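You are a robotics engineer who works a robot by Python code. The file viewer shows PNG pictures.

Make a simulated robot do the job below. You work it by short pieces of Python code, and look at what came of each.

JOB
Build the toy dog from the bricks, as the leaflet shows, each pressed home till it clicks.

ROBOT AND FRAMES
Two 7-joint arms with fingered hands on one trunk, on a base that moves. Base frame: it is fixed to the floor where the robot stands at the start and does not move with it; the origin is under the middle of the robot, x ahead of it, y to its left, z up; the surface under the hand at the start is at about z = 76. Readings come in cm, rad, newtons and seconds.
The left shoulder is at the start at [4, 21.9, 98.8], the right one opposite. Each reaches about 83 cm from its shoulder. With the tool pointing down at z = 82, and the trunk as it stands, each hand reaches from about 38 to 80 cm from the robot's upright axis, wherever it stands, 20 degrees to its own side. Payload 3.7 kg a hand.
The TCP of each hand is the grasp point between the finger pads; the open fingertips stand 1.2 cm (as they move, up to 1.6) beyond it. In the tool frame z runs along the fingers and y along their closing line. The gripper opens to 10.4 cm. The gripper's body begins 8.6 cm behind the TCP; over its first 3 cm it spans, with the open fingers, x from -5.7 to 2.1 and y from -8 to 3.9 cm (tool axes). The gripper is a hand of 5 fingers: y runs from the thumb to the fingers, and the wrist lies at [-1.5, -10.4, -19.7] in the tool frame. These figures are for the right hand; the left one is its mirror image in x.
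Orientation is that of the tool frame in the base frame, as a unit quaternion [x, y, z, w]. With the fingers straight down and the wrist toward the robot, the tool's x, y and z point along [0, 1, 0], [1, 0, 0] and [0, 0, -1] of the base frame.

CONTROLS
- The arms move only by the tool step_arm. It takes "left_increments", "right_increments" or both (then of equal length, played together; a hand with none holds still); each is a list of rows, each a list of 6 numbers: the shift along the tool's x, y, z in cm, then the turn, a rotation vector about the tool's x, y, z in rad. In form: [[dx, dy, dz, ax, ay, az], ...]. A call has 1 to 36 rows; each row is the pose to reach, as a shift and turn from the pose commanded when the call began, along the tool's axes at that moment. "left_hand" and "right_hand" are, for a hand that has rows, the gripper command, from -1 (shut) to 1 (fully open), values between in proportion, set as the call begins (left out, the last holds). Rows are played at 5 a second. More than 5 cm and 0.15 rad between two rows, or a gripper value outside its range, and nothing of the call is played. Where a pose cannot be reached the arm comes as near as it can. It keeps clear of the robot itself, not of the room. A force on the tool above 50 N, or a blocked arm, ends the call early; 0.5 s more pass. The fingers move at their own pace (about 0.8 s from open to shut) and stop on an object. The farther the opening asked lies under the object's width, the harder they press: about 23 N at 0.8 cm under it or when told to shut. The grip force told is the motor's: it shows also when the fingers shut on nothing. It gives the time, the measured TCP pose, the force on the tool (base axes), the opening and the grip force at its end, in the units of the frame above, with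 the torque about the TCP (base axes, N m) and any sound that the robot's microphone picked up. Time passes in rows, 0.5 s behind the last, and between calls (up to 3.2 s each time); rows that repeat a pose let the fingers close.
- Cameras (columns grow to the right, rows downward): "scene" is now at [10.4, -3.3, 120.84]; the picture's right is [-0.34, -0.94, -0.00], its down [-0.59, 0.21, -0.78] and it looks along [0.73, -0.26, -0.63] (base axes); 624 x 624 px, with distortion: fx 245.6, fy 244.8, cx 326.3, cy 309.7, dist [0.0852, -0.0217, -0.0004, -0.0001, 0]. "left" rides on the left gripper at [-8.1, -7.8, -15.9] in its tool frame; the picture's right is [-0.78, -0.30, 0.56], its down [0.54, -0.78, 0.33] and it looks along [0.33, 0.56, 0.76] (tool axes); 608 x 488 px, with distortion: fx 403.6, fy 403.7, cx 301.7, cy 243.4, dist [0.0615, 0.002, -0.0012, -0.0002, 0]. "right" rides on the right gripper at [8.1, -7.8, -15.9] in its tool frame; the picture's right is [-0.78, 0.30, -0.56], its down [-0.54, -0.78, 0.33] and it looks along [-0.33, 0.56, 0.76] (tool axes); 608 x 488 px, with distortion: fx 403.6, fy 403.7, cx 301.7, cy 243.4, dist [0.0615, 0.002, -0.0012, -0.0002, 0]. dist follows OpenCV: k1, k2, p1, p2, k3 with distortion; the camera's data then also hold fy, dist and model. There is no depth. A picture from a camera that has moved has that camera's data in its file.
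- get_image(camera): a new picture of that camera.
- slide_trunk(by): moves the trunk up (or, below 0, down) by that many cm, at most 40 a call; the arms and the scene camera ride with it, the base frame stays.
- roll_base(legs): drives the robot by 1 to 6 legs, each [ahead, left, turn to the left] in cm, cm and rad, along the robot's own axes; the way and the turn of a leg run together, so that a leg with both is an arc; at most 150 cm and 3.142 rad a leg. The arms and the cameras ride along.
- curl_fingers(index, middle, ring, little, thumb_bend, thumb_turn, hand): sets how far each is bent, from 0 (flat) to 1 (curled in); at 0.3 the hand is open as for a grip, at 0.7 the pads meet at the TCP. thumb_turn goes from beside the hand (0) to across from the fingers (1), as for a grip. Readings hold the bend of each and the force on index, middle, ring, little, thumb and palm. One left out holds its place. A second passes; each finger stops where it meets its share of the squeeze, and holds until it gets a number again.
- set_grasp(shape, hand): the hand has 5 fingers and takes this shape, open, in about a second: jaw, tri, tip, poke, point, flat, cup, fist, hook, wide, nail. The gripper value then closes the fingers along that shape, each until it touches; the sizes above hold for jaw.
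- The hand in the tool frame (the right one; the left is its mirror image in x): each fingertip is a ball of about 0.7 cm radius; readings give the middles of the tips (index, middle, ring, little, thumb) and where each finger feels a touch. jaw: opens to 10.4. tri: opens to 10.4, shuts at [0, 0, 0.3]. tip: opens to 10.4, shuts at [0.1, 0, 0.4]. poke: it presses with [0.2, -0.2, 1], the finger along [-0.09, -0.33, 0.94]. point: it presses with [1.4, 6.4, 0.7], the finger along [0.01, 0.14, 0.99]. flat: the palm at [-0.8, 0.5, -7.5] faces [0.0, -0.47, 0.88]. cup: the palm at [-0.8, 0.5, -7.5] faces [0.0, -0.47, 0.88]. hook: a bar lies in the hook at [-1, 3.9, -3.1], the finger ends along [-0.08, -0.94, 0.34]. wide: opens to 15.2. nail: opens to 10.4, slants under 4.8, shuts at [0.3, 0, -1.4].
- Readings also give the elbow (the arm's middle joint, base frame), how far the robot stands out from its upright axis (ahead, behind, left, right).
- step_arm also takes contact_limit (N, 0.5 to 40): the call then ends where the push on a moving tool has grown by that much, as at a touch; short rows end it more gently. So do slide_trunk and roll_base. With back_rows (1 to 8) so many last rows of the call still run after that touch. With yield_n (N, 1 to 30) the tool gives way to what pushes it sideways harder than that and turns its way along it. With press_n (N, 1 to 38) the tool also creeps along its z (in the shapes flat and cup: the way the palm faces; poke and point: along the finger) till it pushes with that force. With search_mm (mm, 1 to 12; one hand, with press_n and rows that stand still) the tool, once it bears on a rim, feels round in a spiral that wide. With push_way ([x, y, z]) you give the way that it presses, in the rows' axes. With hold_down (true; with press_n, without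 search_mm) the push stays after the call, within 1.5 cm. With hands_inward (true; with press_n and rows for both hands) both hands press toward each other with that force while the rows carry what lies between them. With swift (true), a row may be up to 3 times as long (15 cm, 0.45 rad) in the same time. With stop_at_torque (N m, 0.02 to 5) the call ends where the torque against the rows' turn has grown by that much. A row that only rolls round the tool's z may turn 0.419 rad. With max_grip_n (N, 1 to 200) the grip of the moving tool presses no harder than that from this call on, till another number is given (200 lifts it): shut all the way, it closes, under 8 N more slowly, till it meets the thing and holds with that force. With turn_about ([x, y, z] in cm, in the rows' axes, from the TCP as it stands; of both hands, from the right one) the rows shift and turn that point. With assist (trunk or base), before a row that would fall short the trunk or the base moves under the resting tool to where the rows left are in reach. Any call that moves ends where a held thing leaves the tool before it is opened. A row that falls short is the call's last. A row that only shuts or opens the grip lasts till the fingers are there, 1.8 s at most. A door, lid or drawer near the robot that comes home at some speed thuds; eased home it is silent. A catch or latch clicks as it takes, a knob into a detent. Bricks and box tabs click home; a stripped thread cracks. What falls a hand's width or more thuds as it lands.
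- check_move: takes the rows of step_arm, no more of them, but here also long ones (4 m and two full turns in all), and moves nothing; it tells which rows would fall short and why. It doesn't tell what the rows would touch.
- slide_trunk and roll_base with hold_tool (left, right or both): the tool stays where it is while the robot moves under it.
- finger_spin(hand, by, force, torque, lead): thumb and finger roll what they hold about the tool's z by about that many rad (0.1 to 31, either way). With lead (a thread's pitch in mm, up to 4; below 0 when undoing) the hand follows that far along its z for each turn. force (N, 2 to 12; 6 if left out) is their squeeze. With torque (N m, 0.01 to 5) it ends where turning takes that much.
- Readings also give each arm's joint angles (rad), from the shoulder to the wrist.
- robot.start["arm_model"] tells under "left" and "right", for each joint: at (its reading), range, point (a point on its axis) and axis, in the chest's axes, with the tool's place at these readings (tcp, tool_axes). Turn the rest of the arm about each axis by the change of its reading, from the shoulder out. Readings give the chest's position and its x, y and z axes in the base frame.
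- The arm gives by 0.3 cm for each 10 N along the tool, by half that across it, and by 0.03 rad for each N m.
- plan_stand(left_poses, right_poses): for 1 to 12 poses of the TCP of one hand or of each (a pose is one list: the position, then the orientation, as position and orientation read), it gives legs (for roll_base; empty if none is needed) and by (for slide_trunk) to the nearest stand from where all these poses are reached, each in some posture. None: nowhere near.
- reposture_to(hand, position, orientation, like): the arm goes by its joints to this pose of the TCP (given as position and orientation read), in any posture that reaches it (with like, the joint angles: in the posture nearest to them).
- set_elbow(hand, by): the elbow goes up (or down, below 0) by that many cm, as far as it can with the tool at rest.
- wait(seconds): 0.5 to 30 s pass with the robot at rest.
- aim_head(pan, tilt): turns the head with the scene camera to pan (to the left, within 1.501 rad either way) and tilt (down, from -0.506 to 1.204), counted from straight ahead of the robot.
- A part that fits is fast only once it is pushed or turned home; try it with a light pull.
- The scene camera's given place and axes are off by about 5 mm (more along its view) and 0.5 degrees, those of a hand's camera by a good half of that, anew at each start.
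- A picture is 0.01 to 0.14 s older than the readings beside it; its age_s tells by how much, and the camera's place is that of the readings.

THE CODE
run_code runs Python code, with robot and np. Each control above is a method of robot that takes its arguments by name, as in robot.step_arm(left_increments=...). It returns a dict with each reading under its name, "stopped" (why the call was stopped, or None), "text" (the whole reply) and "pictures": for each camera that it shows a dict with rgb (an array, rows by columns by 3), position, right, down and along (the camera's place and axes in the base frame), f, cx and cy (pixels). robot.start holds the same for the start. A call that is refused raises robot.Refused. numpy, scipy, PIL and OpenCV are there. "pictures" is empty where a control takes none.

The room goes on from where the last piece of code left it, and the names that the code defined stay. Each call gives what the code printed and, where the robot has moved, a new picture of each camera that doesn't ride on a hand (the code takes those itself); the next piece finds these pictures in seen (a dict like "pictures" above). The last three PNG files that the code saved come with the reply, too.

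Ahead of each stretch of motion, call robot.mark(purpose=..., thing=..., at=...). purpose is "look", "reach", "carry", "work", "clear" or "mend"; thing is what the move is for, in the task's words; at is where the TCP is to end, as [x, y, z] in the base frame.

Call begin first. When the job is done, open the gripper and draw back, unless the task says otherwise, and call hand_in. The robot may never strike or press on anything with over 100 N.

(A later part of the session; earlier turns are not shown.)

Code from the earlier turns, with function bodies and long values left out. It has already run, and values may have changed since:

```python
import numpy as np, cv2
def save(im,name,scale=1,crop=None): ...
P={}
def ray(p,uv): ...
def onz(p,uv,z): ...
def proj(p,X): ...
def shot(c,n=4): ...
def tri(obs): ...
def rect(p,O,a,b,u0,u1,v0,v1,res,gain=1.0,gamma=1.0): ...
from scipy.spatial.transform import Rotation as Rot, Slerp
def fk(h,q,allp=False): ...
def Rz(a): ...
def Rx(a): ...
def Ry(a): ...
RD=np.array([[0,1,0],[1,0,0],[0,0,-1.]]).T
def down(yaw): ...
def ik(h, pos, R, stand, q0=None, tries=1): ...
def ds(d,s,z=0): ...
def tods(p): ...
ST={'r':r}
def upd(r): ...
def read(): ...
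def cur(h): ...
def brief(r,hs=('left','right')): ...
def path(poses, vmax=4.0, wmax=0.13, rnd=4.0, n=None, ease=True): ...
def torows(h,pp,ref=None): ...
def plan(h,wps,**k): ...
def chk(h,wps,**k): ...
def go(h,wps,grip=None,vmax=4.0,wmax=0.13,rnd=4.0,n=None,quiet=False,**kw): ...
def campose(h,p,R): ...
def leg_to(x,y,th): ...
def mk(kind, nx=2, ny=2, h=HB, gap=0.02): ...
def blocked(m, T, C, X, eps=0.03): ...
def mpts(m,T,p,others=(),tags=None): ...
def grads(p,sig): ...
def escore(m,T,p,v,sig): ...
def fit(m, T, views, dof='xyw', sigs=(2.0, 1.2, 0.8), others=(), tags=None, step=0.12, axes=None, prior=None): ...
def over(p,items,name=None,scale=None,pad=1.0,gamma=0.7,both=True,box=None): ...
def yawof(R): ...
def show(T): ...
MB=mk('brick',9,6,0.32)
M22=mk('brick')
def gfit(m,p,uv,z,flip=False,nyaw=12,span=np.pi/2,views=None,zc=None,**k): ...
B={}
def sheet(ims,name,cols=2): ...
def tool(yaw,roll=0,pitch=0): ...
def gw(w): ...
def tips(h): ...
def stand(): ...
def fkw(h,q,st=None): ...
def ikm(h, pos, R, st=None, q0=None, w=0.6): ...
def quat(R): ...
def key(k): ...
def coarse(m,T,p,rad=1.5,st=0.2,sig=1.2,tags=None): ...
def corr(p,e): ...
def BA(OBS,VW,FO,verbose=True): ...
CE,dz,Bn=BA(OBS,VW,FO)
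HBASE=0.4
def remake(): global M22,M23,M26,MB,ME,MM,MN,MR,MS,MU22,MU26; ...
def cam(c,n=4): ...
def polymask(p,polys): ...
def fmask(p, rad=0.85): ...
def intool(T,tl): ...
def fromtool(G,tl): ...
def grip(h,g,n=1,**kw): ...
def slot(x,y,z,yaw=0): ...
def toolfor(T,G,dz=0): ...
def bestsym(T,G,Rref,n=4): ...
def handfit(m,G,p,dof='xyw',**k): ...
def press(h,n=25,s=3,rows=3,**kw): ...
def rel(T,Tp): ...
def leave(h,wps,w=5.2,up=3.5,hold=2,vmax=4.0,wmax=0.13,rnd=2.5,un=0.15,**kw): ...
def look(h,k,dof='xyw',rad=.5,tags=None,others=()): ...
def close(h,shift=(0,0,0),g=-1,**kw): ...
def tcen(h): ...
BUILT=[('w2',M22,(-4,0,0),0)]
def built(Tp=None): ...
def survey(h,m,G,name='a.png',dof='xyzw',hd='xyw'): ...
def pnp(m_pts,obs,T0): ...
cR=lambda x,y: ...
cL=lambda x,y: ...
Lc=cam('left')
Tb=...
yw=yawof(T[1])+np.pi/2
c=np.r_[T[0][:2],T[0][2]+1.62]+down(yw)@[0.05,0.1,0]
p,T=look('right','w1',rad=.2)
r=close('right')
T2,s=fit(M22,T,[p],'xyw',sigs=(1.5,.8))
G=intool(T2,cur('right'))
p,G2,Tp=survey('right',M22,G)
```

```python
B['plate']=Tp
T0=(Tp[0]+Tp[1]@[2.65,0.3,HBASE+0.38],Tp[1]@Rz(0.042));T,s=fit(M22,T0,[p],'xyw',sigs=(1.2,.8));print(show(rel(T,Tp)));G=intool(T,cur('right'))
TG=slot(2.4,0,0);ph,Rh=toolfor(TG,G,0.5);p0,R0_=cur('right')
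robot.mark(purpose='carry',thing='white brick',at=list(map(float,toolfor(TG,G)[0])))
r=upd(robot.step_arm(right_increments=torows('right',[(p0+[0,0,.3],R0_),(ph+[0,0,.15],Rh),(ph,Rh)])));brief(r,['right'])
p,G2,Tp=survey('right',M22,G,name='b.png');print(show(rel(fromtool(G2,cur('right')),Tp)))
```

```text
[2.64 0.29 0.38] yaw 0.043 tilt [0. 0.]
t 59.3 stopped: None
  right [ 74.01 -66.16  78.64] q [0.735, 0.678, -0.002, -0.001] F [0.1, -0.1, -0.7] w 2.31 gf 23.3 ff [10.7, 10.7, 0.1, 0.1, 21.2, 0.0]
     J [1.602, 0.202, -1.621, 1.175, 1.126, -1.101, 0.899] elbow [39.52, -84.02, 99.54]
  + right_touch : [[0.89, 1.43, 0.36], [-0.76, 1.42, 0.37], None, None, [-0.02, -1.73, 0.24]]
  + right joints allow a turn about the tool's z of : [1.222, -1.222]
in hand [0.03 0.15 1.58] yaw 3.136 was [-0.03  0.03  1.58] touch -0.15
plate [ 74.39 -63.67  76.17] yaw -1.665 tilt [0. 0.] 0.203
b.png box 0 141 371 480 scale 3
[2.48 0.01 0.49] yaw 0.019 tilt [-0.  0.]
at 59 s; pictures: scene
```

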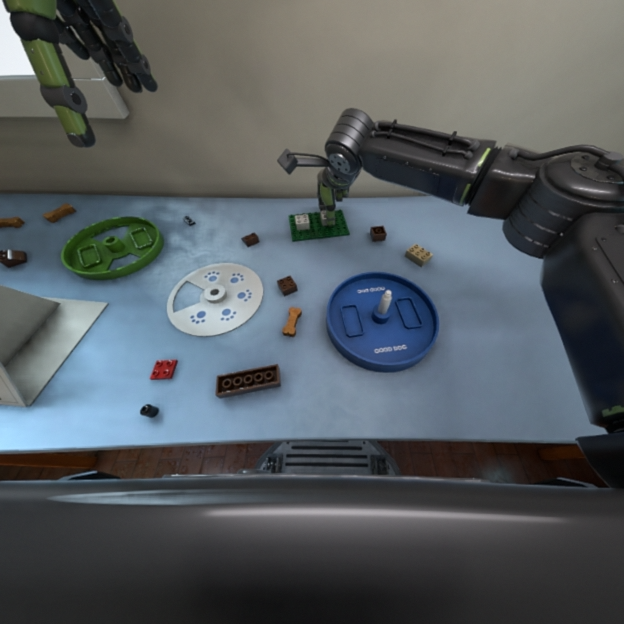

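```python
MOUNT={}
for h in('left','right'):
    p0=np.array(robot.start[h+'_position']);R0_=Rot.from_quat(robot.start[h+'_orientation']).as_matrix()
    MOUNT[h]=(R0_.T@(P[h]['position']-p0),R0_.T@np.array([P[h]['right'],P[h]['down'],P[h]['along']]).T);print(MOUNT[h])
def cam(c,n=4):
    p=shot(c,n);q=corr(p,CE[c]);q['raw']=p;q['name']=c
    if c!='scene':
        A=np.array([p['right'],p['down'],p['along']]).T;Rt=Rot.from_matrix(A@MOUNT[c][1].T).as_matrix();q['tool']=(p['position']-Rt@MOUNT[c][0],Rt);q['tips']=tips(c)
    return q
q=fmask(cam('right'));print(q['tool'][0],cur('right')[0],Rot.from_matrix(q['tool'][1].T@cur('right')[1]).as_rotvec()*100)
print(handfit(M22,G,q)[0][0])
robot.mark(purpose='work',thing='white brick',at=list(map(float,toolfor(TG,G)[0])))
r=press('right',22,0,rows=7)
```

```text
(array([ -8.21,  -7.75, -16.04]), array([[-0.78,  0.53,  0.34],
       [-0.3 , -0.78,  0.55],
       [ 0.56,  0.33,  0.76]]))
(array([  8.35,  -7.8 , -15.87]), array([[-0.77, -0.54, -0.34],
       [ 0.3 , -0.78,  0.55],
       [-0.56,  0.33,  0.76]]))
[ 74.1  -66.26  78.77] [ 74.01 -66.16  78.64] [ 0.28 -0.27  0.22]
[ 0.19 -0.    1.58]
t 60.9 stopped: None
  right [ 73.91 -66.11  78.31] q [0.735, 0.678, 0.005, 0.003] F [-2.8, -3.0, 23.0] w 2.39 gf 22.9 ff [11.4, 11.4, 0.0, 0.1, 25.2, 0.1]
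     J [1.587, 0.201, -1.62, 1.169, 1.105, -1.084, 0.906] elbow [39.43, -83.69, 99.11]
  + left_mean force : [-0.04, -0.01, 0.31]
  + right_mean force : [-1.76, -1.15, 15.24]
  + right_touch : [[0.9, 1.34, 0.31], [-0.91, 1.32, 0.33], None, None, [-0.01, -1.92, 0.31]]
  + right joints allow a turn about the tool's z of : [1.222, -1.222]
at 61 s; pictures: scene
```

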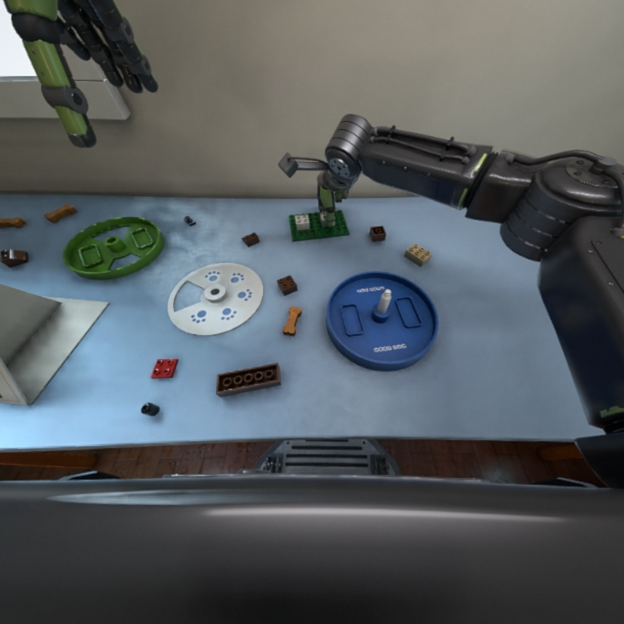

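```python
A0=Rot.from_matrix([MOUNT['right'][1],np.diag([-1,1,1])@MOUNT['left'][1]@np.diag([-1,1,1]),np.array([[-0.78,0.30,-0.56],[-0.54,-0.78,0.33],[-0.33,0.56,0.76]]).T]).mean().as_matrix()
MOUNT={'right':(np.array([8.1,-7.8,-15.9]),A0),'left':(np.array([-8.1,-7.8,-15.9]),np.diag([-1,1,1])@A0@np.diag([-1,1,1]))}
def cam(c,n=4):
    p=shot(c,n);raw=dict(p)
    if c!='scene':
        t=cur(c);A=t[1]@MOUNT[c][1];p['position']=t[0]+t[1]@MOUNT[c][0];p['right'],p['down'],p['along']=A.T
        dd=np.linalg.norm(p['position']-raw['position'])
        if dd>0.6: print('WARNING camera place differs by',dd)
    q=corr(p,CE[c]);q['raw']=p;q['name']=c
    if c!='scene': q['tool']=t;q['tips']=tips(c)
    return q
def seat(h,m,xyz,yaw=0,dzs=(0,.2,.4),name='a.png',box=None,dof='xyuvw'):
    p=fmask(cam(h,8));Tp=B['plate'];T0=(Tp[0]+Tp[1]@(np.array(xyz)+[0,0,HBASE]),Tp[1]@Rz(yaw))
    Tp=coarse(MB,Tp,p,rad=.4,st=.1);Tp,s=fit(MB,Tp,[p],'xyzw',sigs=(1.2,.8),others=[(m,T0)]+built());print('plate',show(Tp),round(s,3))
    T0=(Tp[0]+Tp[1]@(np.array(xyz)+[0,0,HBASE]),Tp[1]@Rz(yaw))
    for dz in dzs:
        T,s=fit(m,(T0[0]+[0,0,dz],T0[1]),[p],dof,sigs=(1.5,.8));print(dz,show(rel(T,Tp)),round(s,4),'tool',intool(T,cur(h))[0])
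    over(p,[(m,T0),(MB,Tp)]+built(Tp),name,scale=5,box=box or ((210,245,380,420) if h=='right' else (225,245,395,420)),gamma=.6);return p,Tp
p,Tp=seat('right',M22,(2.4,0,0));print(tcen('right'))
```

```text
plate [ 74.13 -63.82  76.11] yaw -1.666 tilt [0. 0.] 0.201
0 [2.6  0.13 0.  ] yaw 0.032 tilt [-0.02 -0.02] 0.1922 tool [-0.3   0.11  1.8 ]
0.2 [2.48 0.04 0.2 ] yaw 0.030 tilt [-0.01 -0.02] 0.2006 tool [-0.19  0.02  1.6 ]
0.4 [ 2.4  -0.06  0.4 ] yaw 0.022 tilt [-0.02 -0.01] 0.2036 tool [-0.1  -0.08  1.4 ]
a.png box 210 245 380 420 scale 5
-0.29499999999999993
at 61 s; pictures: a.png
```

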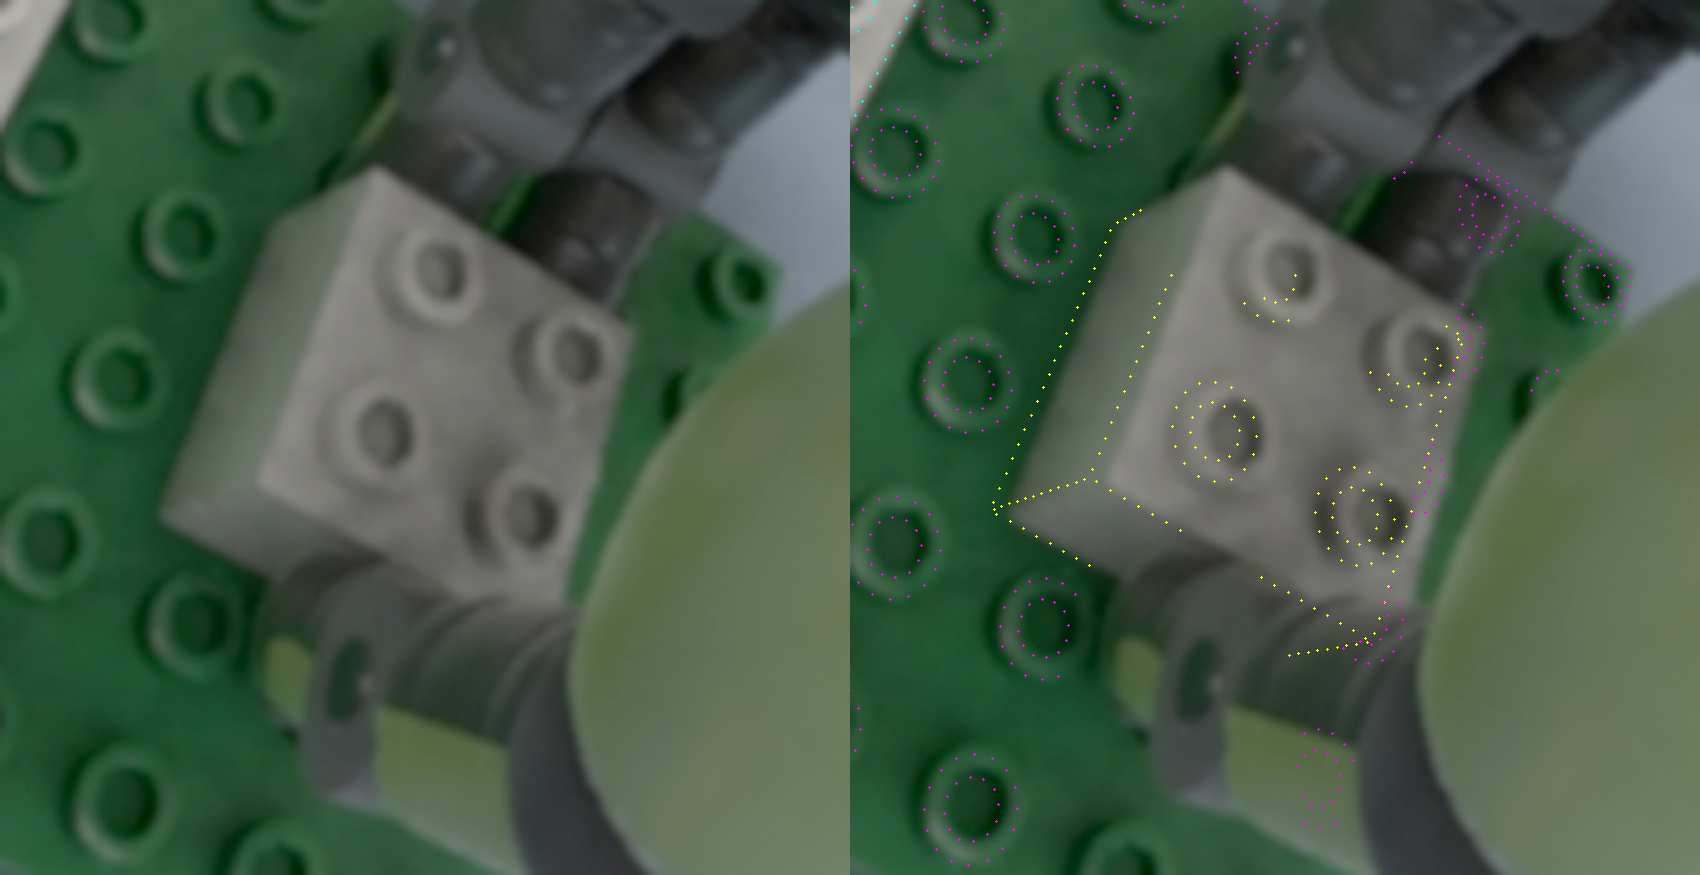

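```python
def rowsp(h,rows,n,**kw):
    r=upd(robot.step_arm(**{h+'_increments':[list(map(float,x)) for x in rows]},press_n=n,**kw));brief(r,[h]);return r
w=0.02
r=rowsp('right',[[0,0,0,0,0,0],[0,0,0,0,0,0],[0,0.05,0,0,0,w],[0,0.18,0,0,0,w],[-0.12,0.12,0,0,0,w],[0.1,0.12,0,0,0,w],[0,0.1,0,0,0,w]],6)
p,Tp=seat('right',M22,(2.4,0,0));print(tcen('right'))
```

```text
t 62.6 stopped: None
  right [ 74.08 -66.1   78.45] q [0.74, 0.672, 0.002, 0.002] F [-2.0, -1.5, 6.5] w 2.37 gf 22.9 ff [10.7, 10.8, 0.0, 0.1, 23.0, 0.1]
     J [1.59, 0.199, -1.614, 1.173, 1.1, -1.103, 0.925] elbow [39.7, -83.81, 98.91]
  + right_touch : [[0.89, 1.29, 0.41], [-0.77, 1.32, 0.3], None, None, [-0.01, -1.8, 0.26]]
  + right joints allow a turn about the tool's z of : [1.222, -1.222]
plate [ 74.26 -63.82  76.11] yaw -1.663 tilt [0. 0.] 0.2
0 [2.62 0.23 0.  ] yaw 0.025 tilt [-0.02 -0.04] 0.1943 tool [-0.33  0.19  1.94]
0.2 [2.51 0.09 0.2 ] yaw 0.018 tilt [-0.02 -0.02] 0.2041 tool [-0.22  0.05  1.74]
0.4 [ 2.41 -0.01  0.4 ] yaw 0.017 tilt [-0.02 -0.01] 0.2085 tool [-0.12 -0.05  1.54]
a.png box 210 245 380 420 scale 5
-0.24749999999999994
at 63 s; pictures: scene, a.png
```

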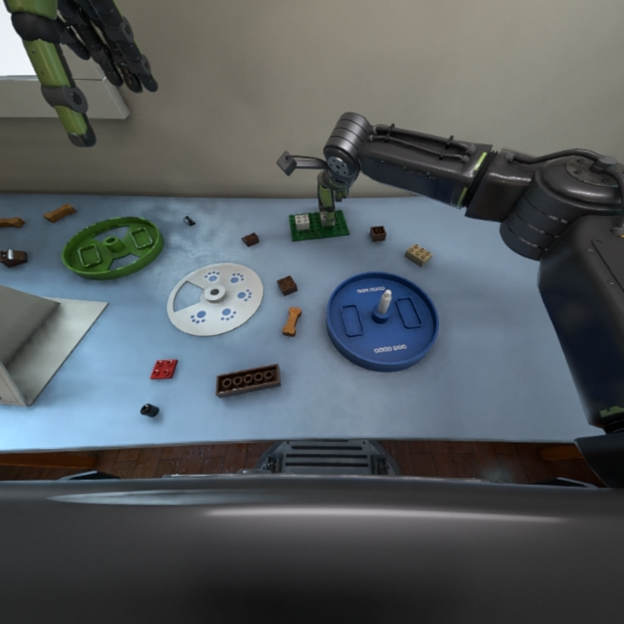

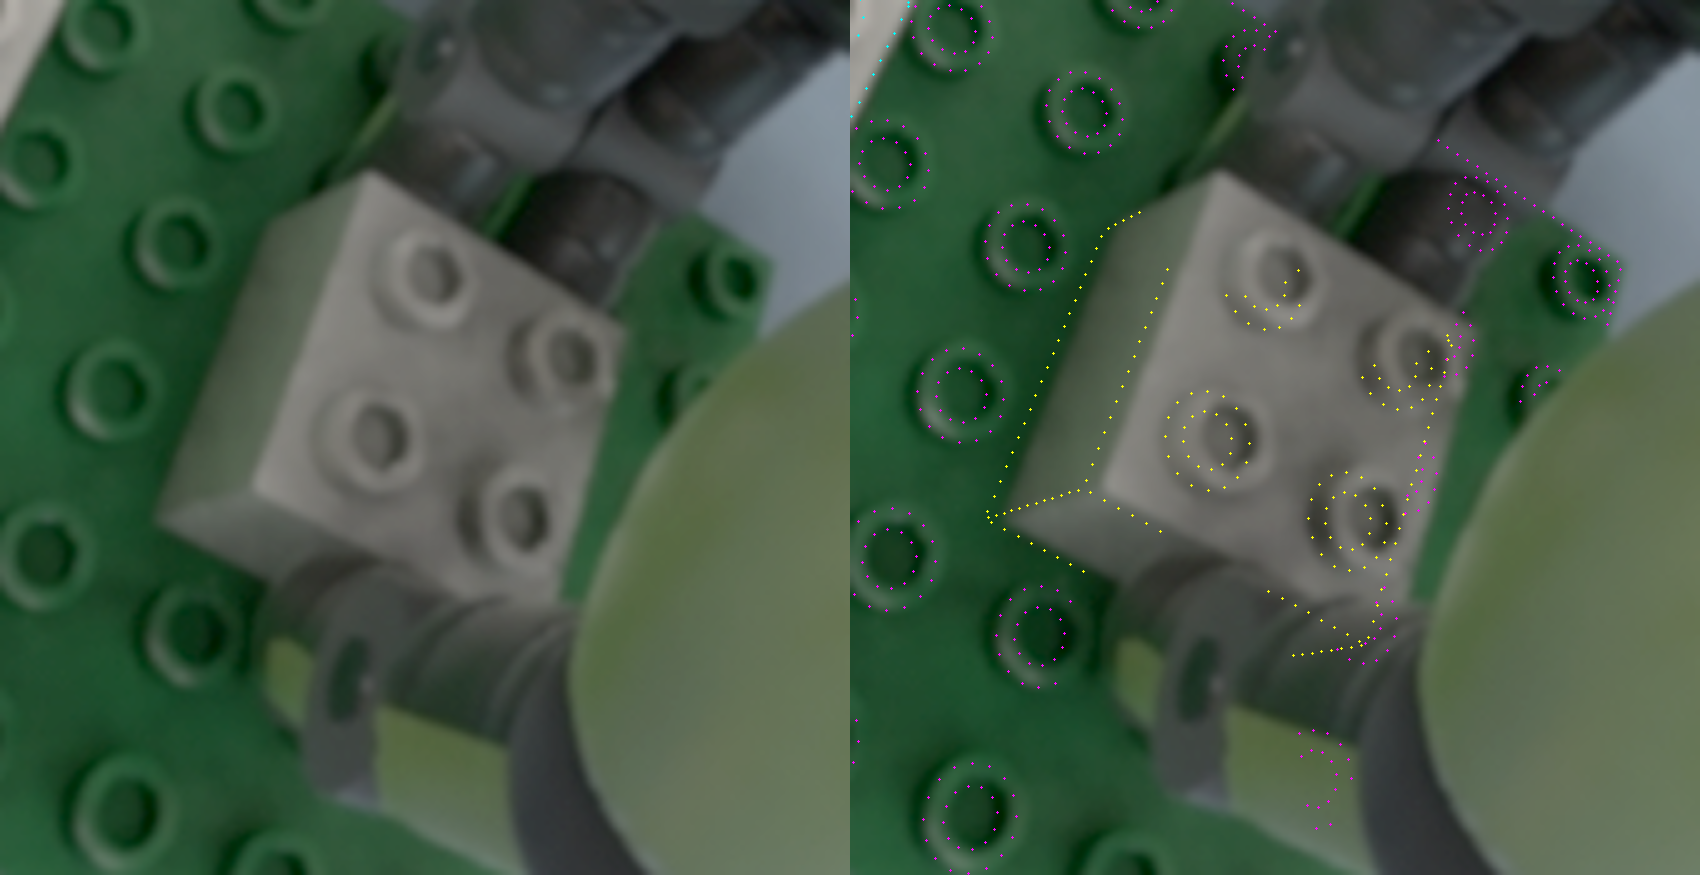

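```python
r=press('right',26,2,rows=2)
p,Tp=seat('right',M22,(2.4,0,0));print(tcen('right'))
```

```text
t 79.1 stopped: None
  right [ 74.09 -66.08  78.33] q [0.745, 0.667, -0.003, -0.016] F [-1.8, -0.3, 3.6] w 2.13 gf 23.3 ff [12.9, 10.5, 0.1, 0.1, 22.4, 0.0]
     J [1.562, 0.19, -1.559, 1.141, 1.103, -1.143, 0.892] elbow [39.41, -83.58, 98.3]
  + left_mean force : [-0.03, 0.03, -0.09]
  + right_mean force : [-0.4, 0.0, 5.83]
  + right_touch : [[0.71, 1.41, 0.45], [-0.8, 1.33, 0.36], None, None, [-0.07, -1.88, 0.29]]
  + right joints allow a turn about the tool's z of : [1.047, -1.222]
  + the right tool went since the first touch : [-0.09, -0.05, -0.17]
plate [ 74.08 -63.71  76.07] yaw -1.648 tilt [0. 0.] 0.203
0 [2.6  0.19 0.  ] yaw 0.016 tilt [-0.    0.01] 0.1968 tool [-0.27  0.05  1.86]
0.2 [2.5  0.09 0.2 ] yaw 0.006 tilt [0.   0.02] 0.2023 tool [-0.16 -0.05  1.66]
0.4 [2.4  0.01 0.4 ] yaw -0.003 tilt [0.02 0.02] 0.2056 tool [-0.06 -0.14  1.47]
a.png box 210 245 380 420 scale 5
-0.2549999999999999
at 79 s; pictures: scene, a.png
```

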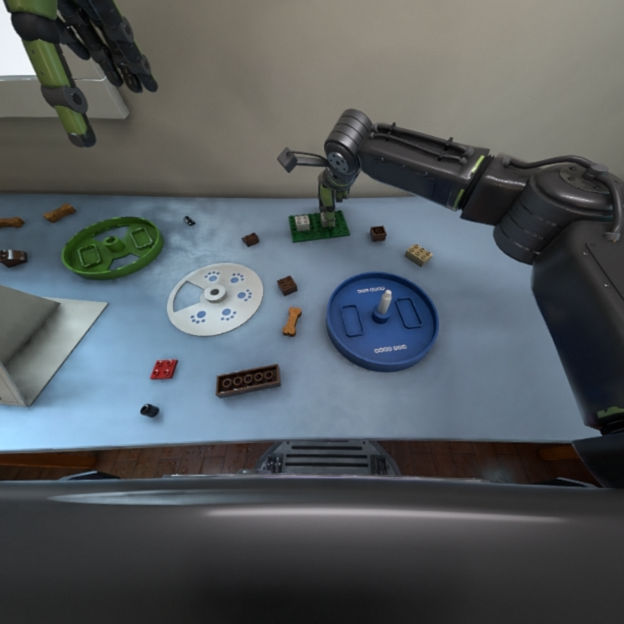

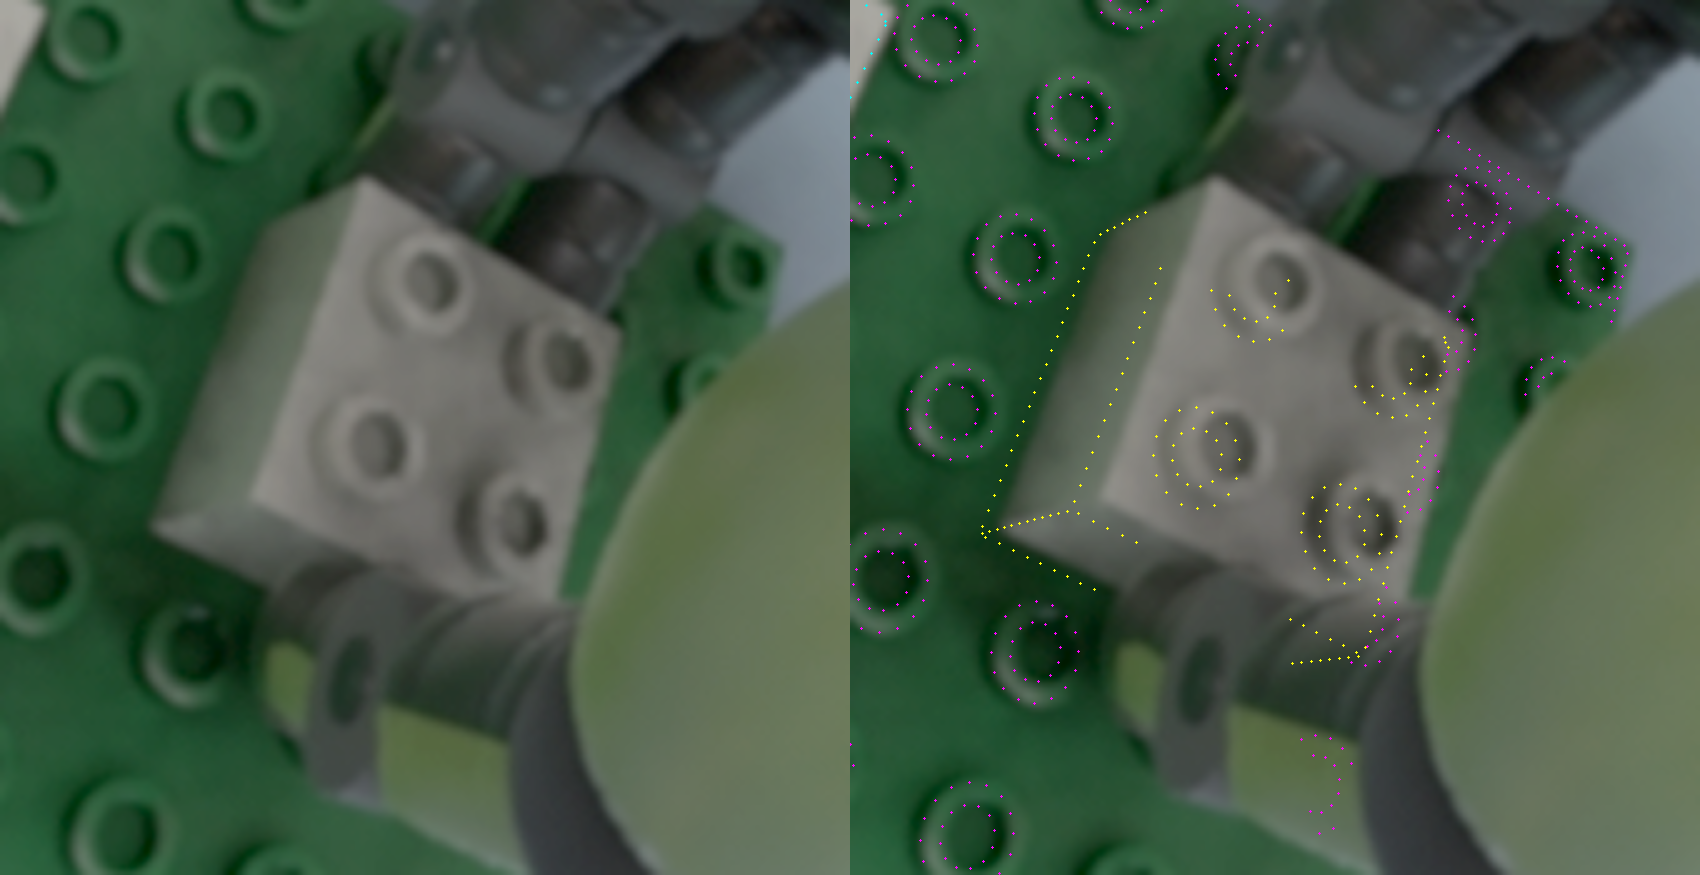

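```python
B['plate']=Tp
p0,R0_=cur('right');Rl=down(yawof(R0_@RD.T));rv=Rot.from_matrix(R0_.T@Rl).as_rotvec();print(rv*100)
r=rowsp('right',[np.r_[0,0,0,rv*.7]]+[np.r_[0,0,0,rv*.7]]*7,32)
p,Tp=seat('right',M22,(2.4,0,0));print(tcen('right'))
```

```text
[-2.78 -1.69 -0.02]
t 81.0 stopped: None
  right [ 74.02 -66.13  78.15] q [0.746, 0.665, 0.004, -0.001] F [-1.7, -2.6, 31.3] w 2.23 gf 23.1 ff [20.1, 10.9, 0.0, 0.0, 38.4, 0.0]
     J [1.552, 0.19, -1.562, 1.152, 1.063, -1.129, 0.915] elbow [40.15, -83.64, 98.16]
  + left_mean force : [-0.18, 0.06, -0.13]
  + right_mean force : [-1.79, -2.5, 26.32]
  + right_touch : [[0.88, 1.44, 0.77], [-0.78, 1.35, 0.47], None, None, [-0.13, -2.17, 0.59]]
  + right joints allow a turn about the tool's z of : [1.047, -1.222]
plate [ 74.01 -63.8   76.07] yaw -1.651 tilt [0. 0.] 0.202
0 [2.53 0.15 0.  ] yaw -0.001 tilt [0.01 0.  ] 0.2008 tool [-0.23 -0.05  1.68]
0.2 [2.43 0.07 0.2 ] yaw -0.005 tilt [0.02 0.  ] 0.2052 tool [-0.13 -0.13  1.48]
0.4 [ 2.34 -0.01  0.4 ] yaw -0.006 tilt [0.02 0.  ] 0.2097 tool [-0.04 -0.22  1.28]
a.png box 210 245 380 420 scale 5
-0.38749999999999996
at 81 s; pictures: scene, a.png
```

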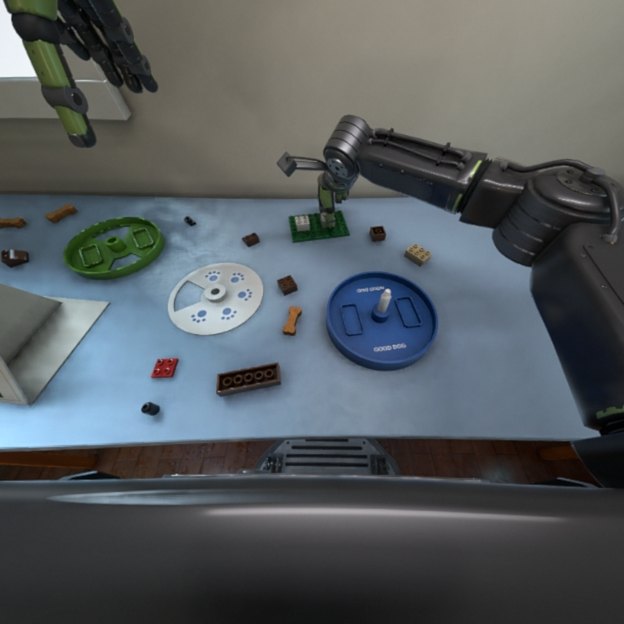

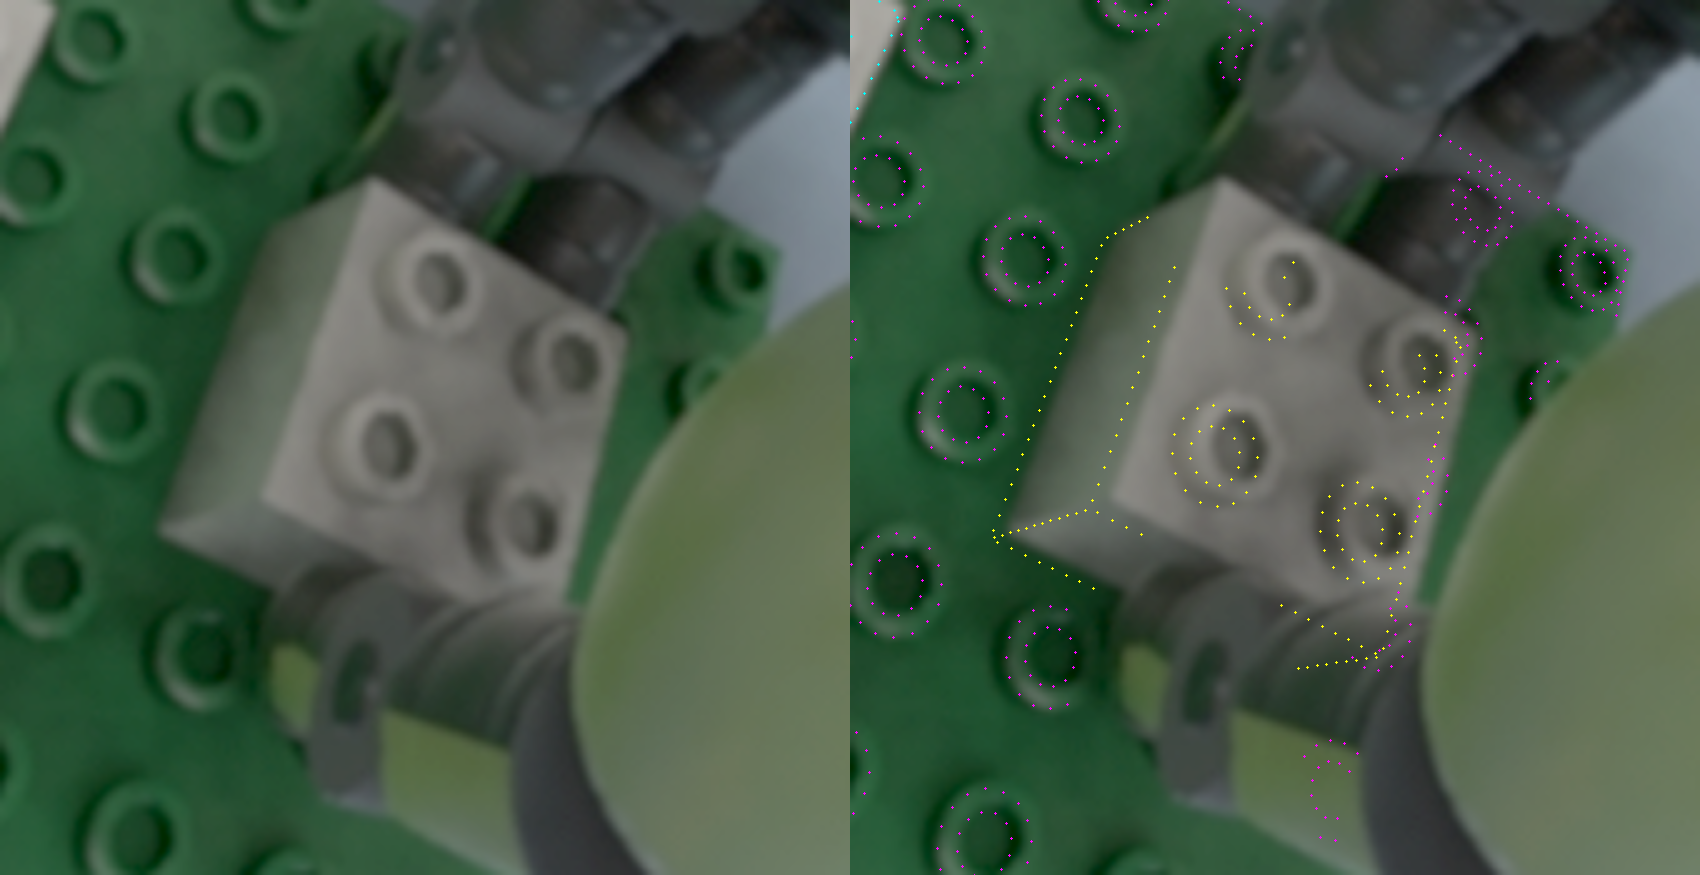

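```python
B['plate']=Tp
robot.mark(purpose='work',thing='white brick',at=[74.0,-66.1,80.0])
r=upd(robot.step_arm(right_increments=[[0,0,-1.3,0,0,0],[0,0,-1.7,0,0,0],[0,0,-2.2,0,0,0],[0,0,-3.5,0,0,0],[0,0,-4.2,0,0,0]],right_hand=gw(4.4)));brief(r,['right'])
p,Tp=seat('right',M22,(2.4,0,0));B['plate']=Tp
```

```text
t 82.5 stopped: None
  right [ 74.07 -66.11  80.24] q [0.745, 0.667, -0.002, -0.003] F [0.6, 0.1, 0.1] w 4.48 gf 0.0 ff [0.0, 0.0, 0.0, 0.0, 0.0, 0.0]
     J [1.585, 0.194, -1.536, 1.162, 1.086, -1.178, 0.894] elbow [39.45, -83.76, 99.31]
  + right joints allow a turn about the tool's z of : [1.047, -1.222]
plate [ 74.   -63.73  76.21] yaw -1.648 tilt [0. 0.] 0.204
0 [2.5  0.12 0.  ] yaw 0.005 tilt [ 0.01 -0.01] 0.2399 tool [-0.14 -0.1   3.63]
0.2 [2.42 0.04 0.2 ] yaw -0.006 tilt [ 0.02 -0.  ] 0.2468 tool [-0.06 -0.18  3.43]
0.4 [ 2.32 -0.04  0.4 ] yaw -0.008 tilt [0.02 0.  ] 0.2496 tool [ 0.04 -0.27  3.23]
a.png box 210 245 380 420 scale 5
at 82 s; pictures: scene, a.png
```

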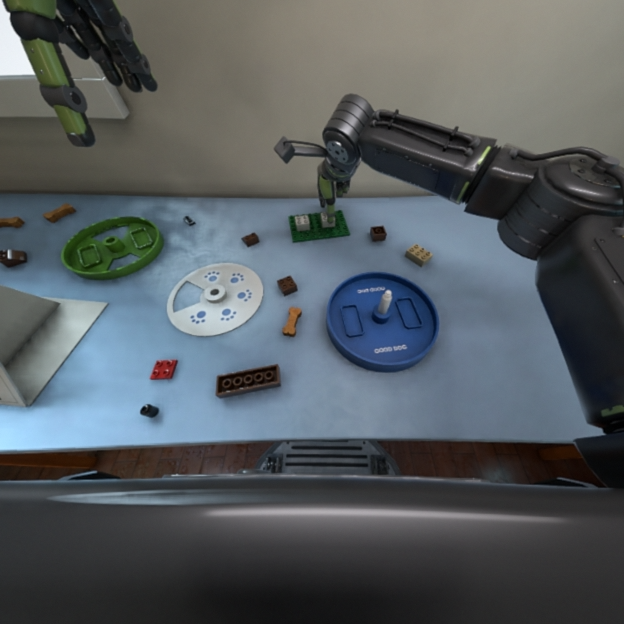

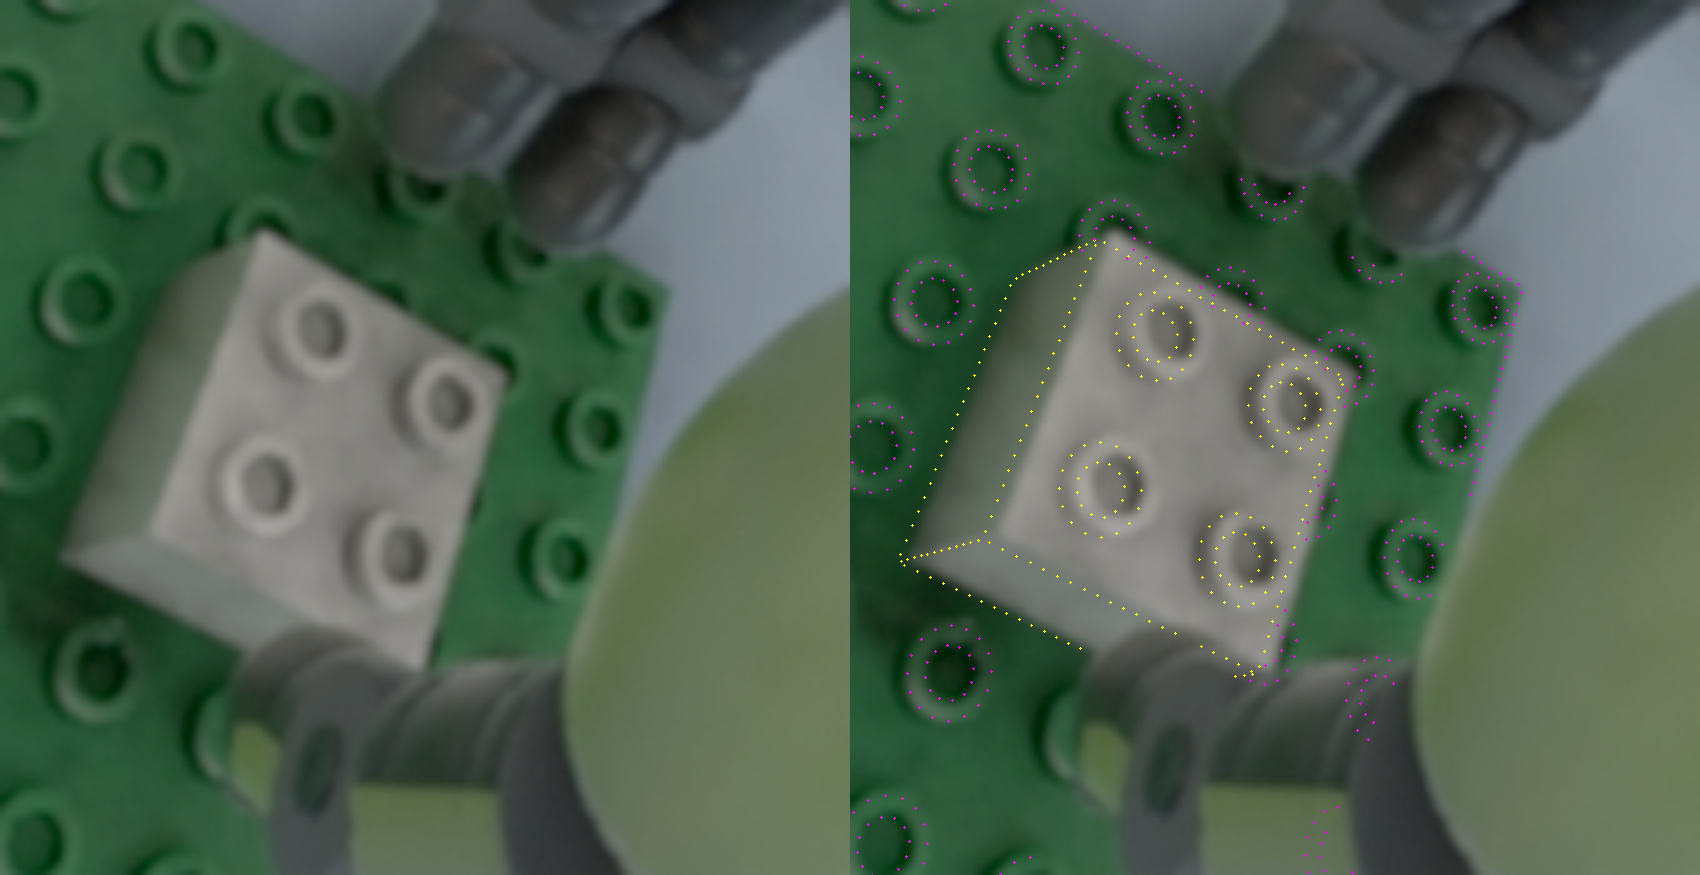

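```python
r=upd(robot.step_arm(right_increments=[[0,-0.1,-0.6,0,0,0]]*4,right_hand=-1));brief(r,['right']);print(tips('right'))
r=press('right',30,0,rows=9)
p,Tp=seat('right',M22,(2.4,0,0))
```

```text
t 83.8 stopped: None
  right [ 74.01 -66.16  80.79] q [0.745, 0.667, -0.002, -0.003] F [-0.7, 0.1, -0.3] w 0.77 gf 0.0 ff [0.1, 0.0, 0.0, 0.0, 0.0, 0.0]
     J [1.593, 0.194, -1.529, 1.168, 1.091, -1.189, 0.892] elbow [39.65, -83.9, 99.41]
  + left_mean force : [-0.01, 0.06, -0.33]
  + right_mean force : [-0.04, -0.04, 0.05]
  + right joints allow a turn about the tool's z of : [1.047, -1.222]
[[ 0.85  1.11  0.41]
 [-0.87  1.12  0.37]
 [-2.57 -0.7  -5.55]
 [-3.75 -0.77 -6.27]
 [ 0.03 -1.33  0.34]]
t 86.2 stopped: None
  right [ 74.05 -65.9   80.03] q [0.745, 0.667, 0.01, 0.002] F [0.3, -0.5, 30.5] w 0.0 gf 23.1 ff [0.0, 0.0, 0.0, 0.0, 0.0, 0.0]
     J [1.566, 0.197, -1.527, 1.173, 1.052, -1.155, 0.909] elbow [39.64, -83.98, 98.01]
  + left_mean force : [-0.11, 0.09, -0.09]
  + right_mean force : [1.47, -0.3, 20.28]
  + right joints allow a turn about the tool's z of : [1.047, -1.222]
  + heard : click
plate [ 73.87 -63.65  76.2 ] yaw -1.647 tilt [0. 0.] 0.17
0 [2.54 0.03 0.  ] yaw -0.027 tilt [-0.07  0.01] 0.1948 tool [-0.37 -0.36  3.42]
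0.2 [ 2.48 -0.02  0.2 ] yaw -0.027 tilt [-0.07  0.01] 0.196 tool [-0.3  -0.41  3.22]
0.4 [ 2.41 -0.07  0.4 ] yaw -0.021 tilt [-0.08 -0.  ] 0.1963 tool [-0.23 -0.46  3.02]
a.png box 210 245 380 420 scale 5
at 87 s; pictures: scene, a.png
```

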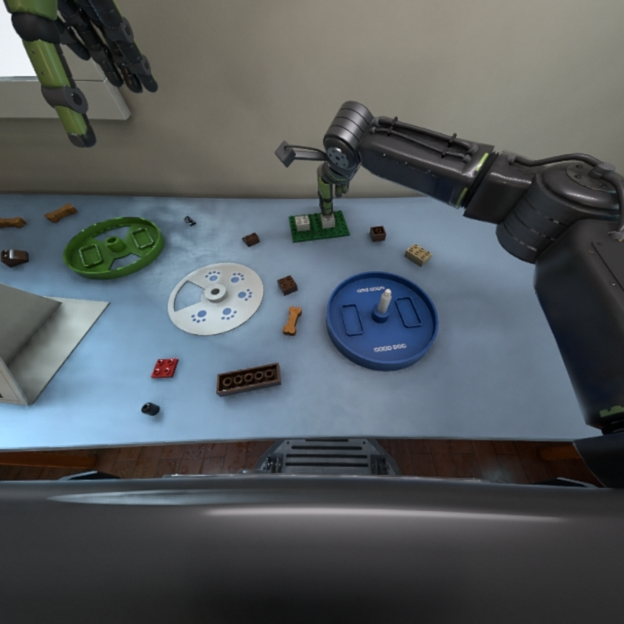

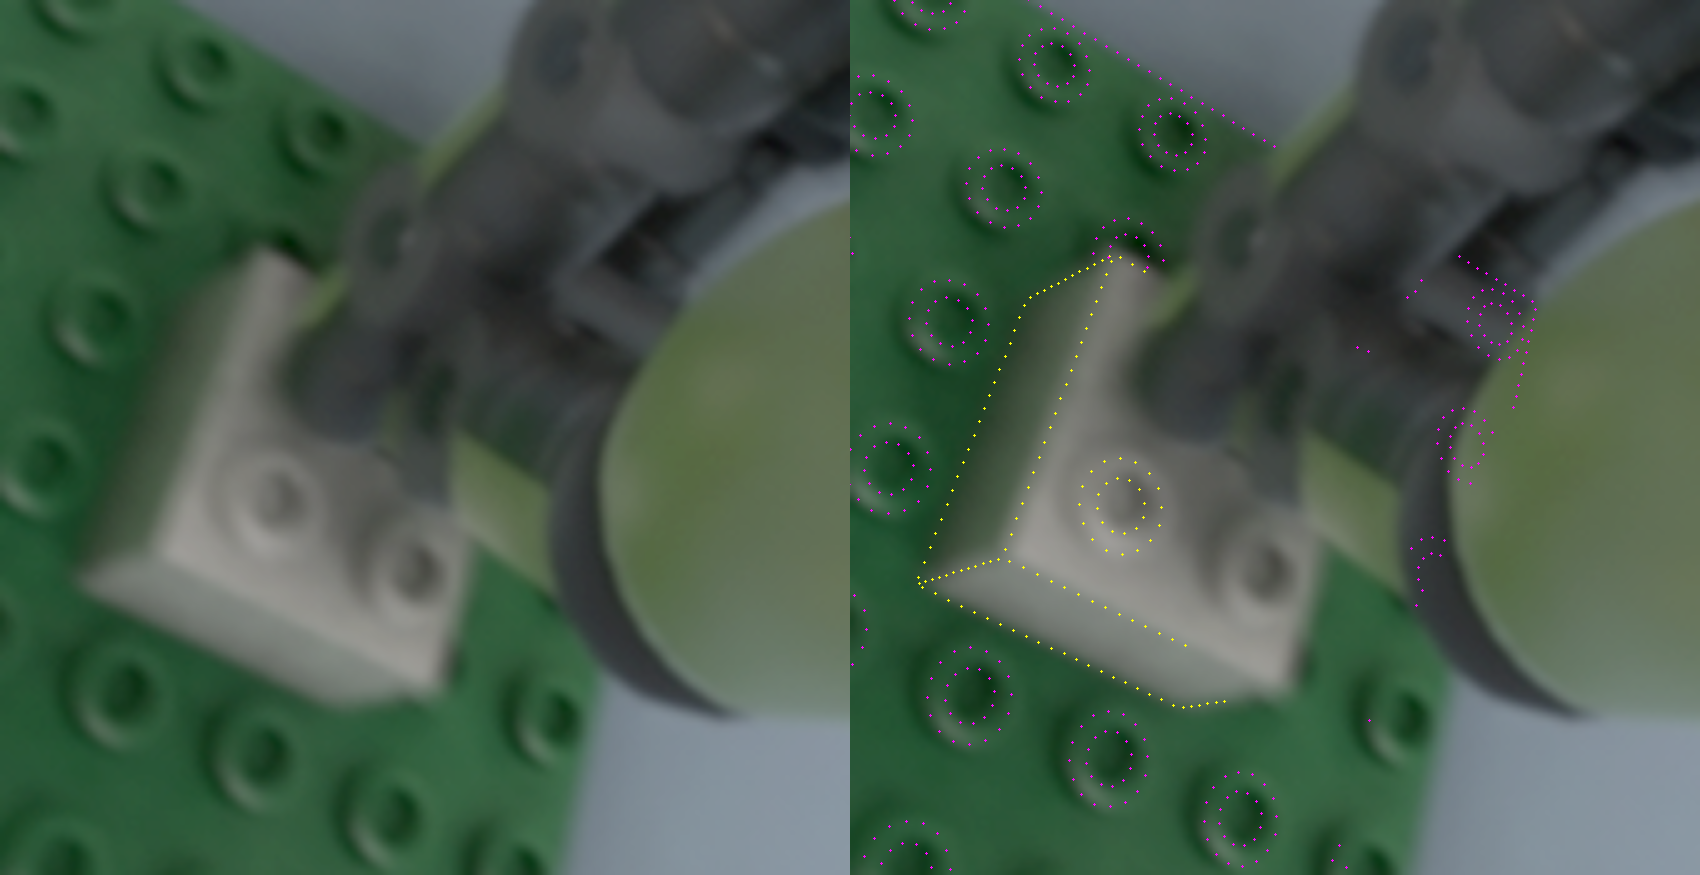

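```python
BUILT.append(('w1',M22,(2.4,0,0),0))
KZ=0.066
def cmdref(h):
    p0,R0=cur(h);F=np.array(ST['r'][h+'_wrist_force']);return (p0-np.array([0,0,KZ*F[2]]) if F[2]>3 else p0),R0
def leave(h,wps,w=5.2,up=3.5,hold=0,vmax=4.0,wmax=0.13,rnd=2.5,un=0.1,test=False,**kw):
    p0,R0=cur(h);a=p0+[0,0,un];Rl=down(yawof(R0@RD.T)) if R0[2,2]<-0.995 else R0
    pp=[(a,R0)]*(1+hold)+path([(a,R0),(p0+[0,0,up],Rl)]+wps,vmax=vmax,wmax=wmax,rnd=rnd)
    rows=torows(h,pp,cmdref(h));c=robot.check_move(**{h+'_increments':rows})
    if 'every row' not in c['text'] or test: print(c['text']);return None
    a={h+'_increments':rows}
    if w is not None:a[h+'_hand']=gw(w)
    r=upd(robot.step_arm(**a,**kw));brief(r,[h]);return r
c=np.r_[B['b2'][0][:2],0];yw=0.232
robot.mark(purpose='reach',thing='brown 2x2 brick',at=[c[0],c[1],77.7])
r=leave('right',[(c+[0,0,84],down(yw)),(c+[0,0,81.3],down(yw))],up=3.0)
if r:
    p,T=look('right','b2');over(p,[(M22,T)],'a.png',scale=3,pad=3);B['b2']=T
```

```text
t 89.8 stopped: None
  right [ 55.91 -52.71  81.72] q [0.62, 0.785, -0.009, -0.006] F [-0.1, 0.3, -0.5] w 5.17 gf 0.0 ff [0.1, 0.0, 0.1, 0.1, 0.0, 0.1]
     J [1.618, 0.232, -1.515, 1.895, 1.059, -1.375, 1.199] elbow [38.96, -84.78, 100.27]
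  + right joints allow a turn about the tool's z of : [2.094, -2.967]
b2 [ 56.05 -52.47  76.25] yaw 0.260 tilt [0. 0.] score 0.202 moved [ 0.15 -0.11  0.  ] in tool [0.21 0.31 5.46]
a.png box 143 227 351 435 scale 3
at 90 s; pictures: scene, a.png
```

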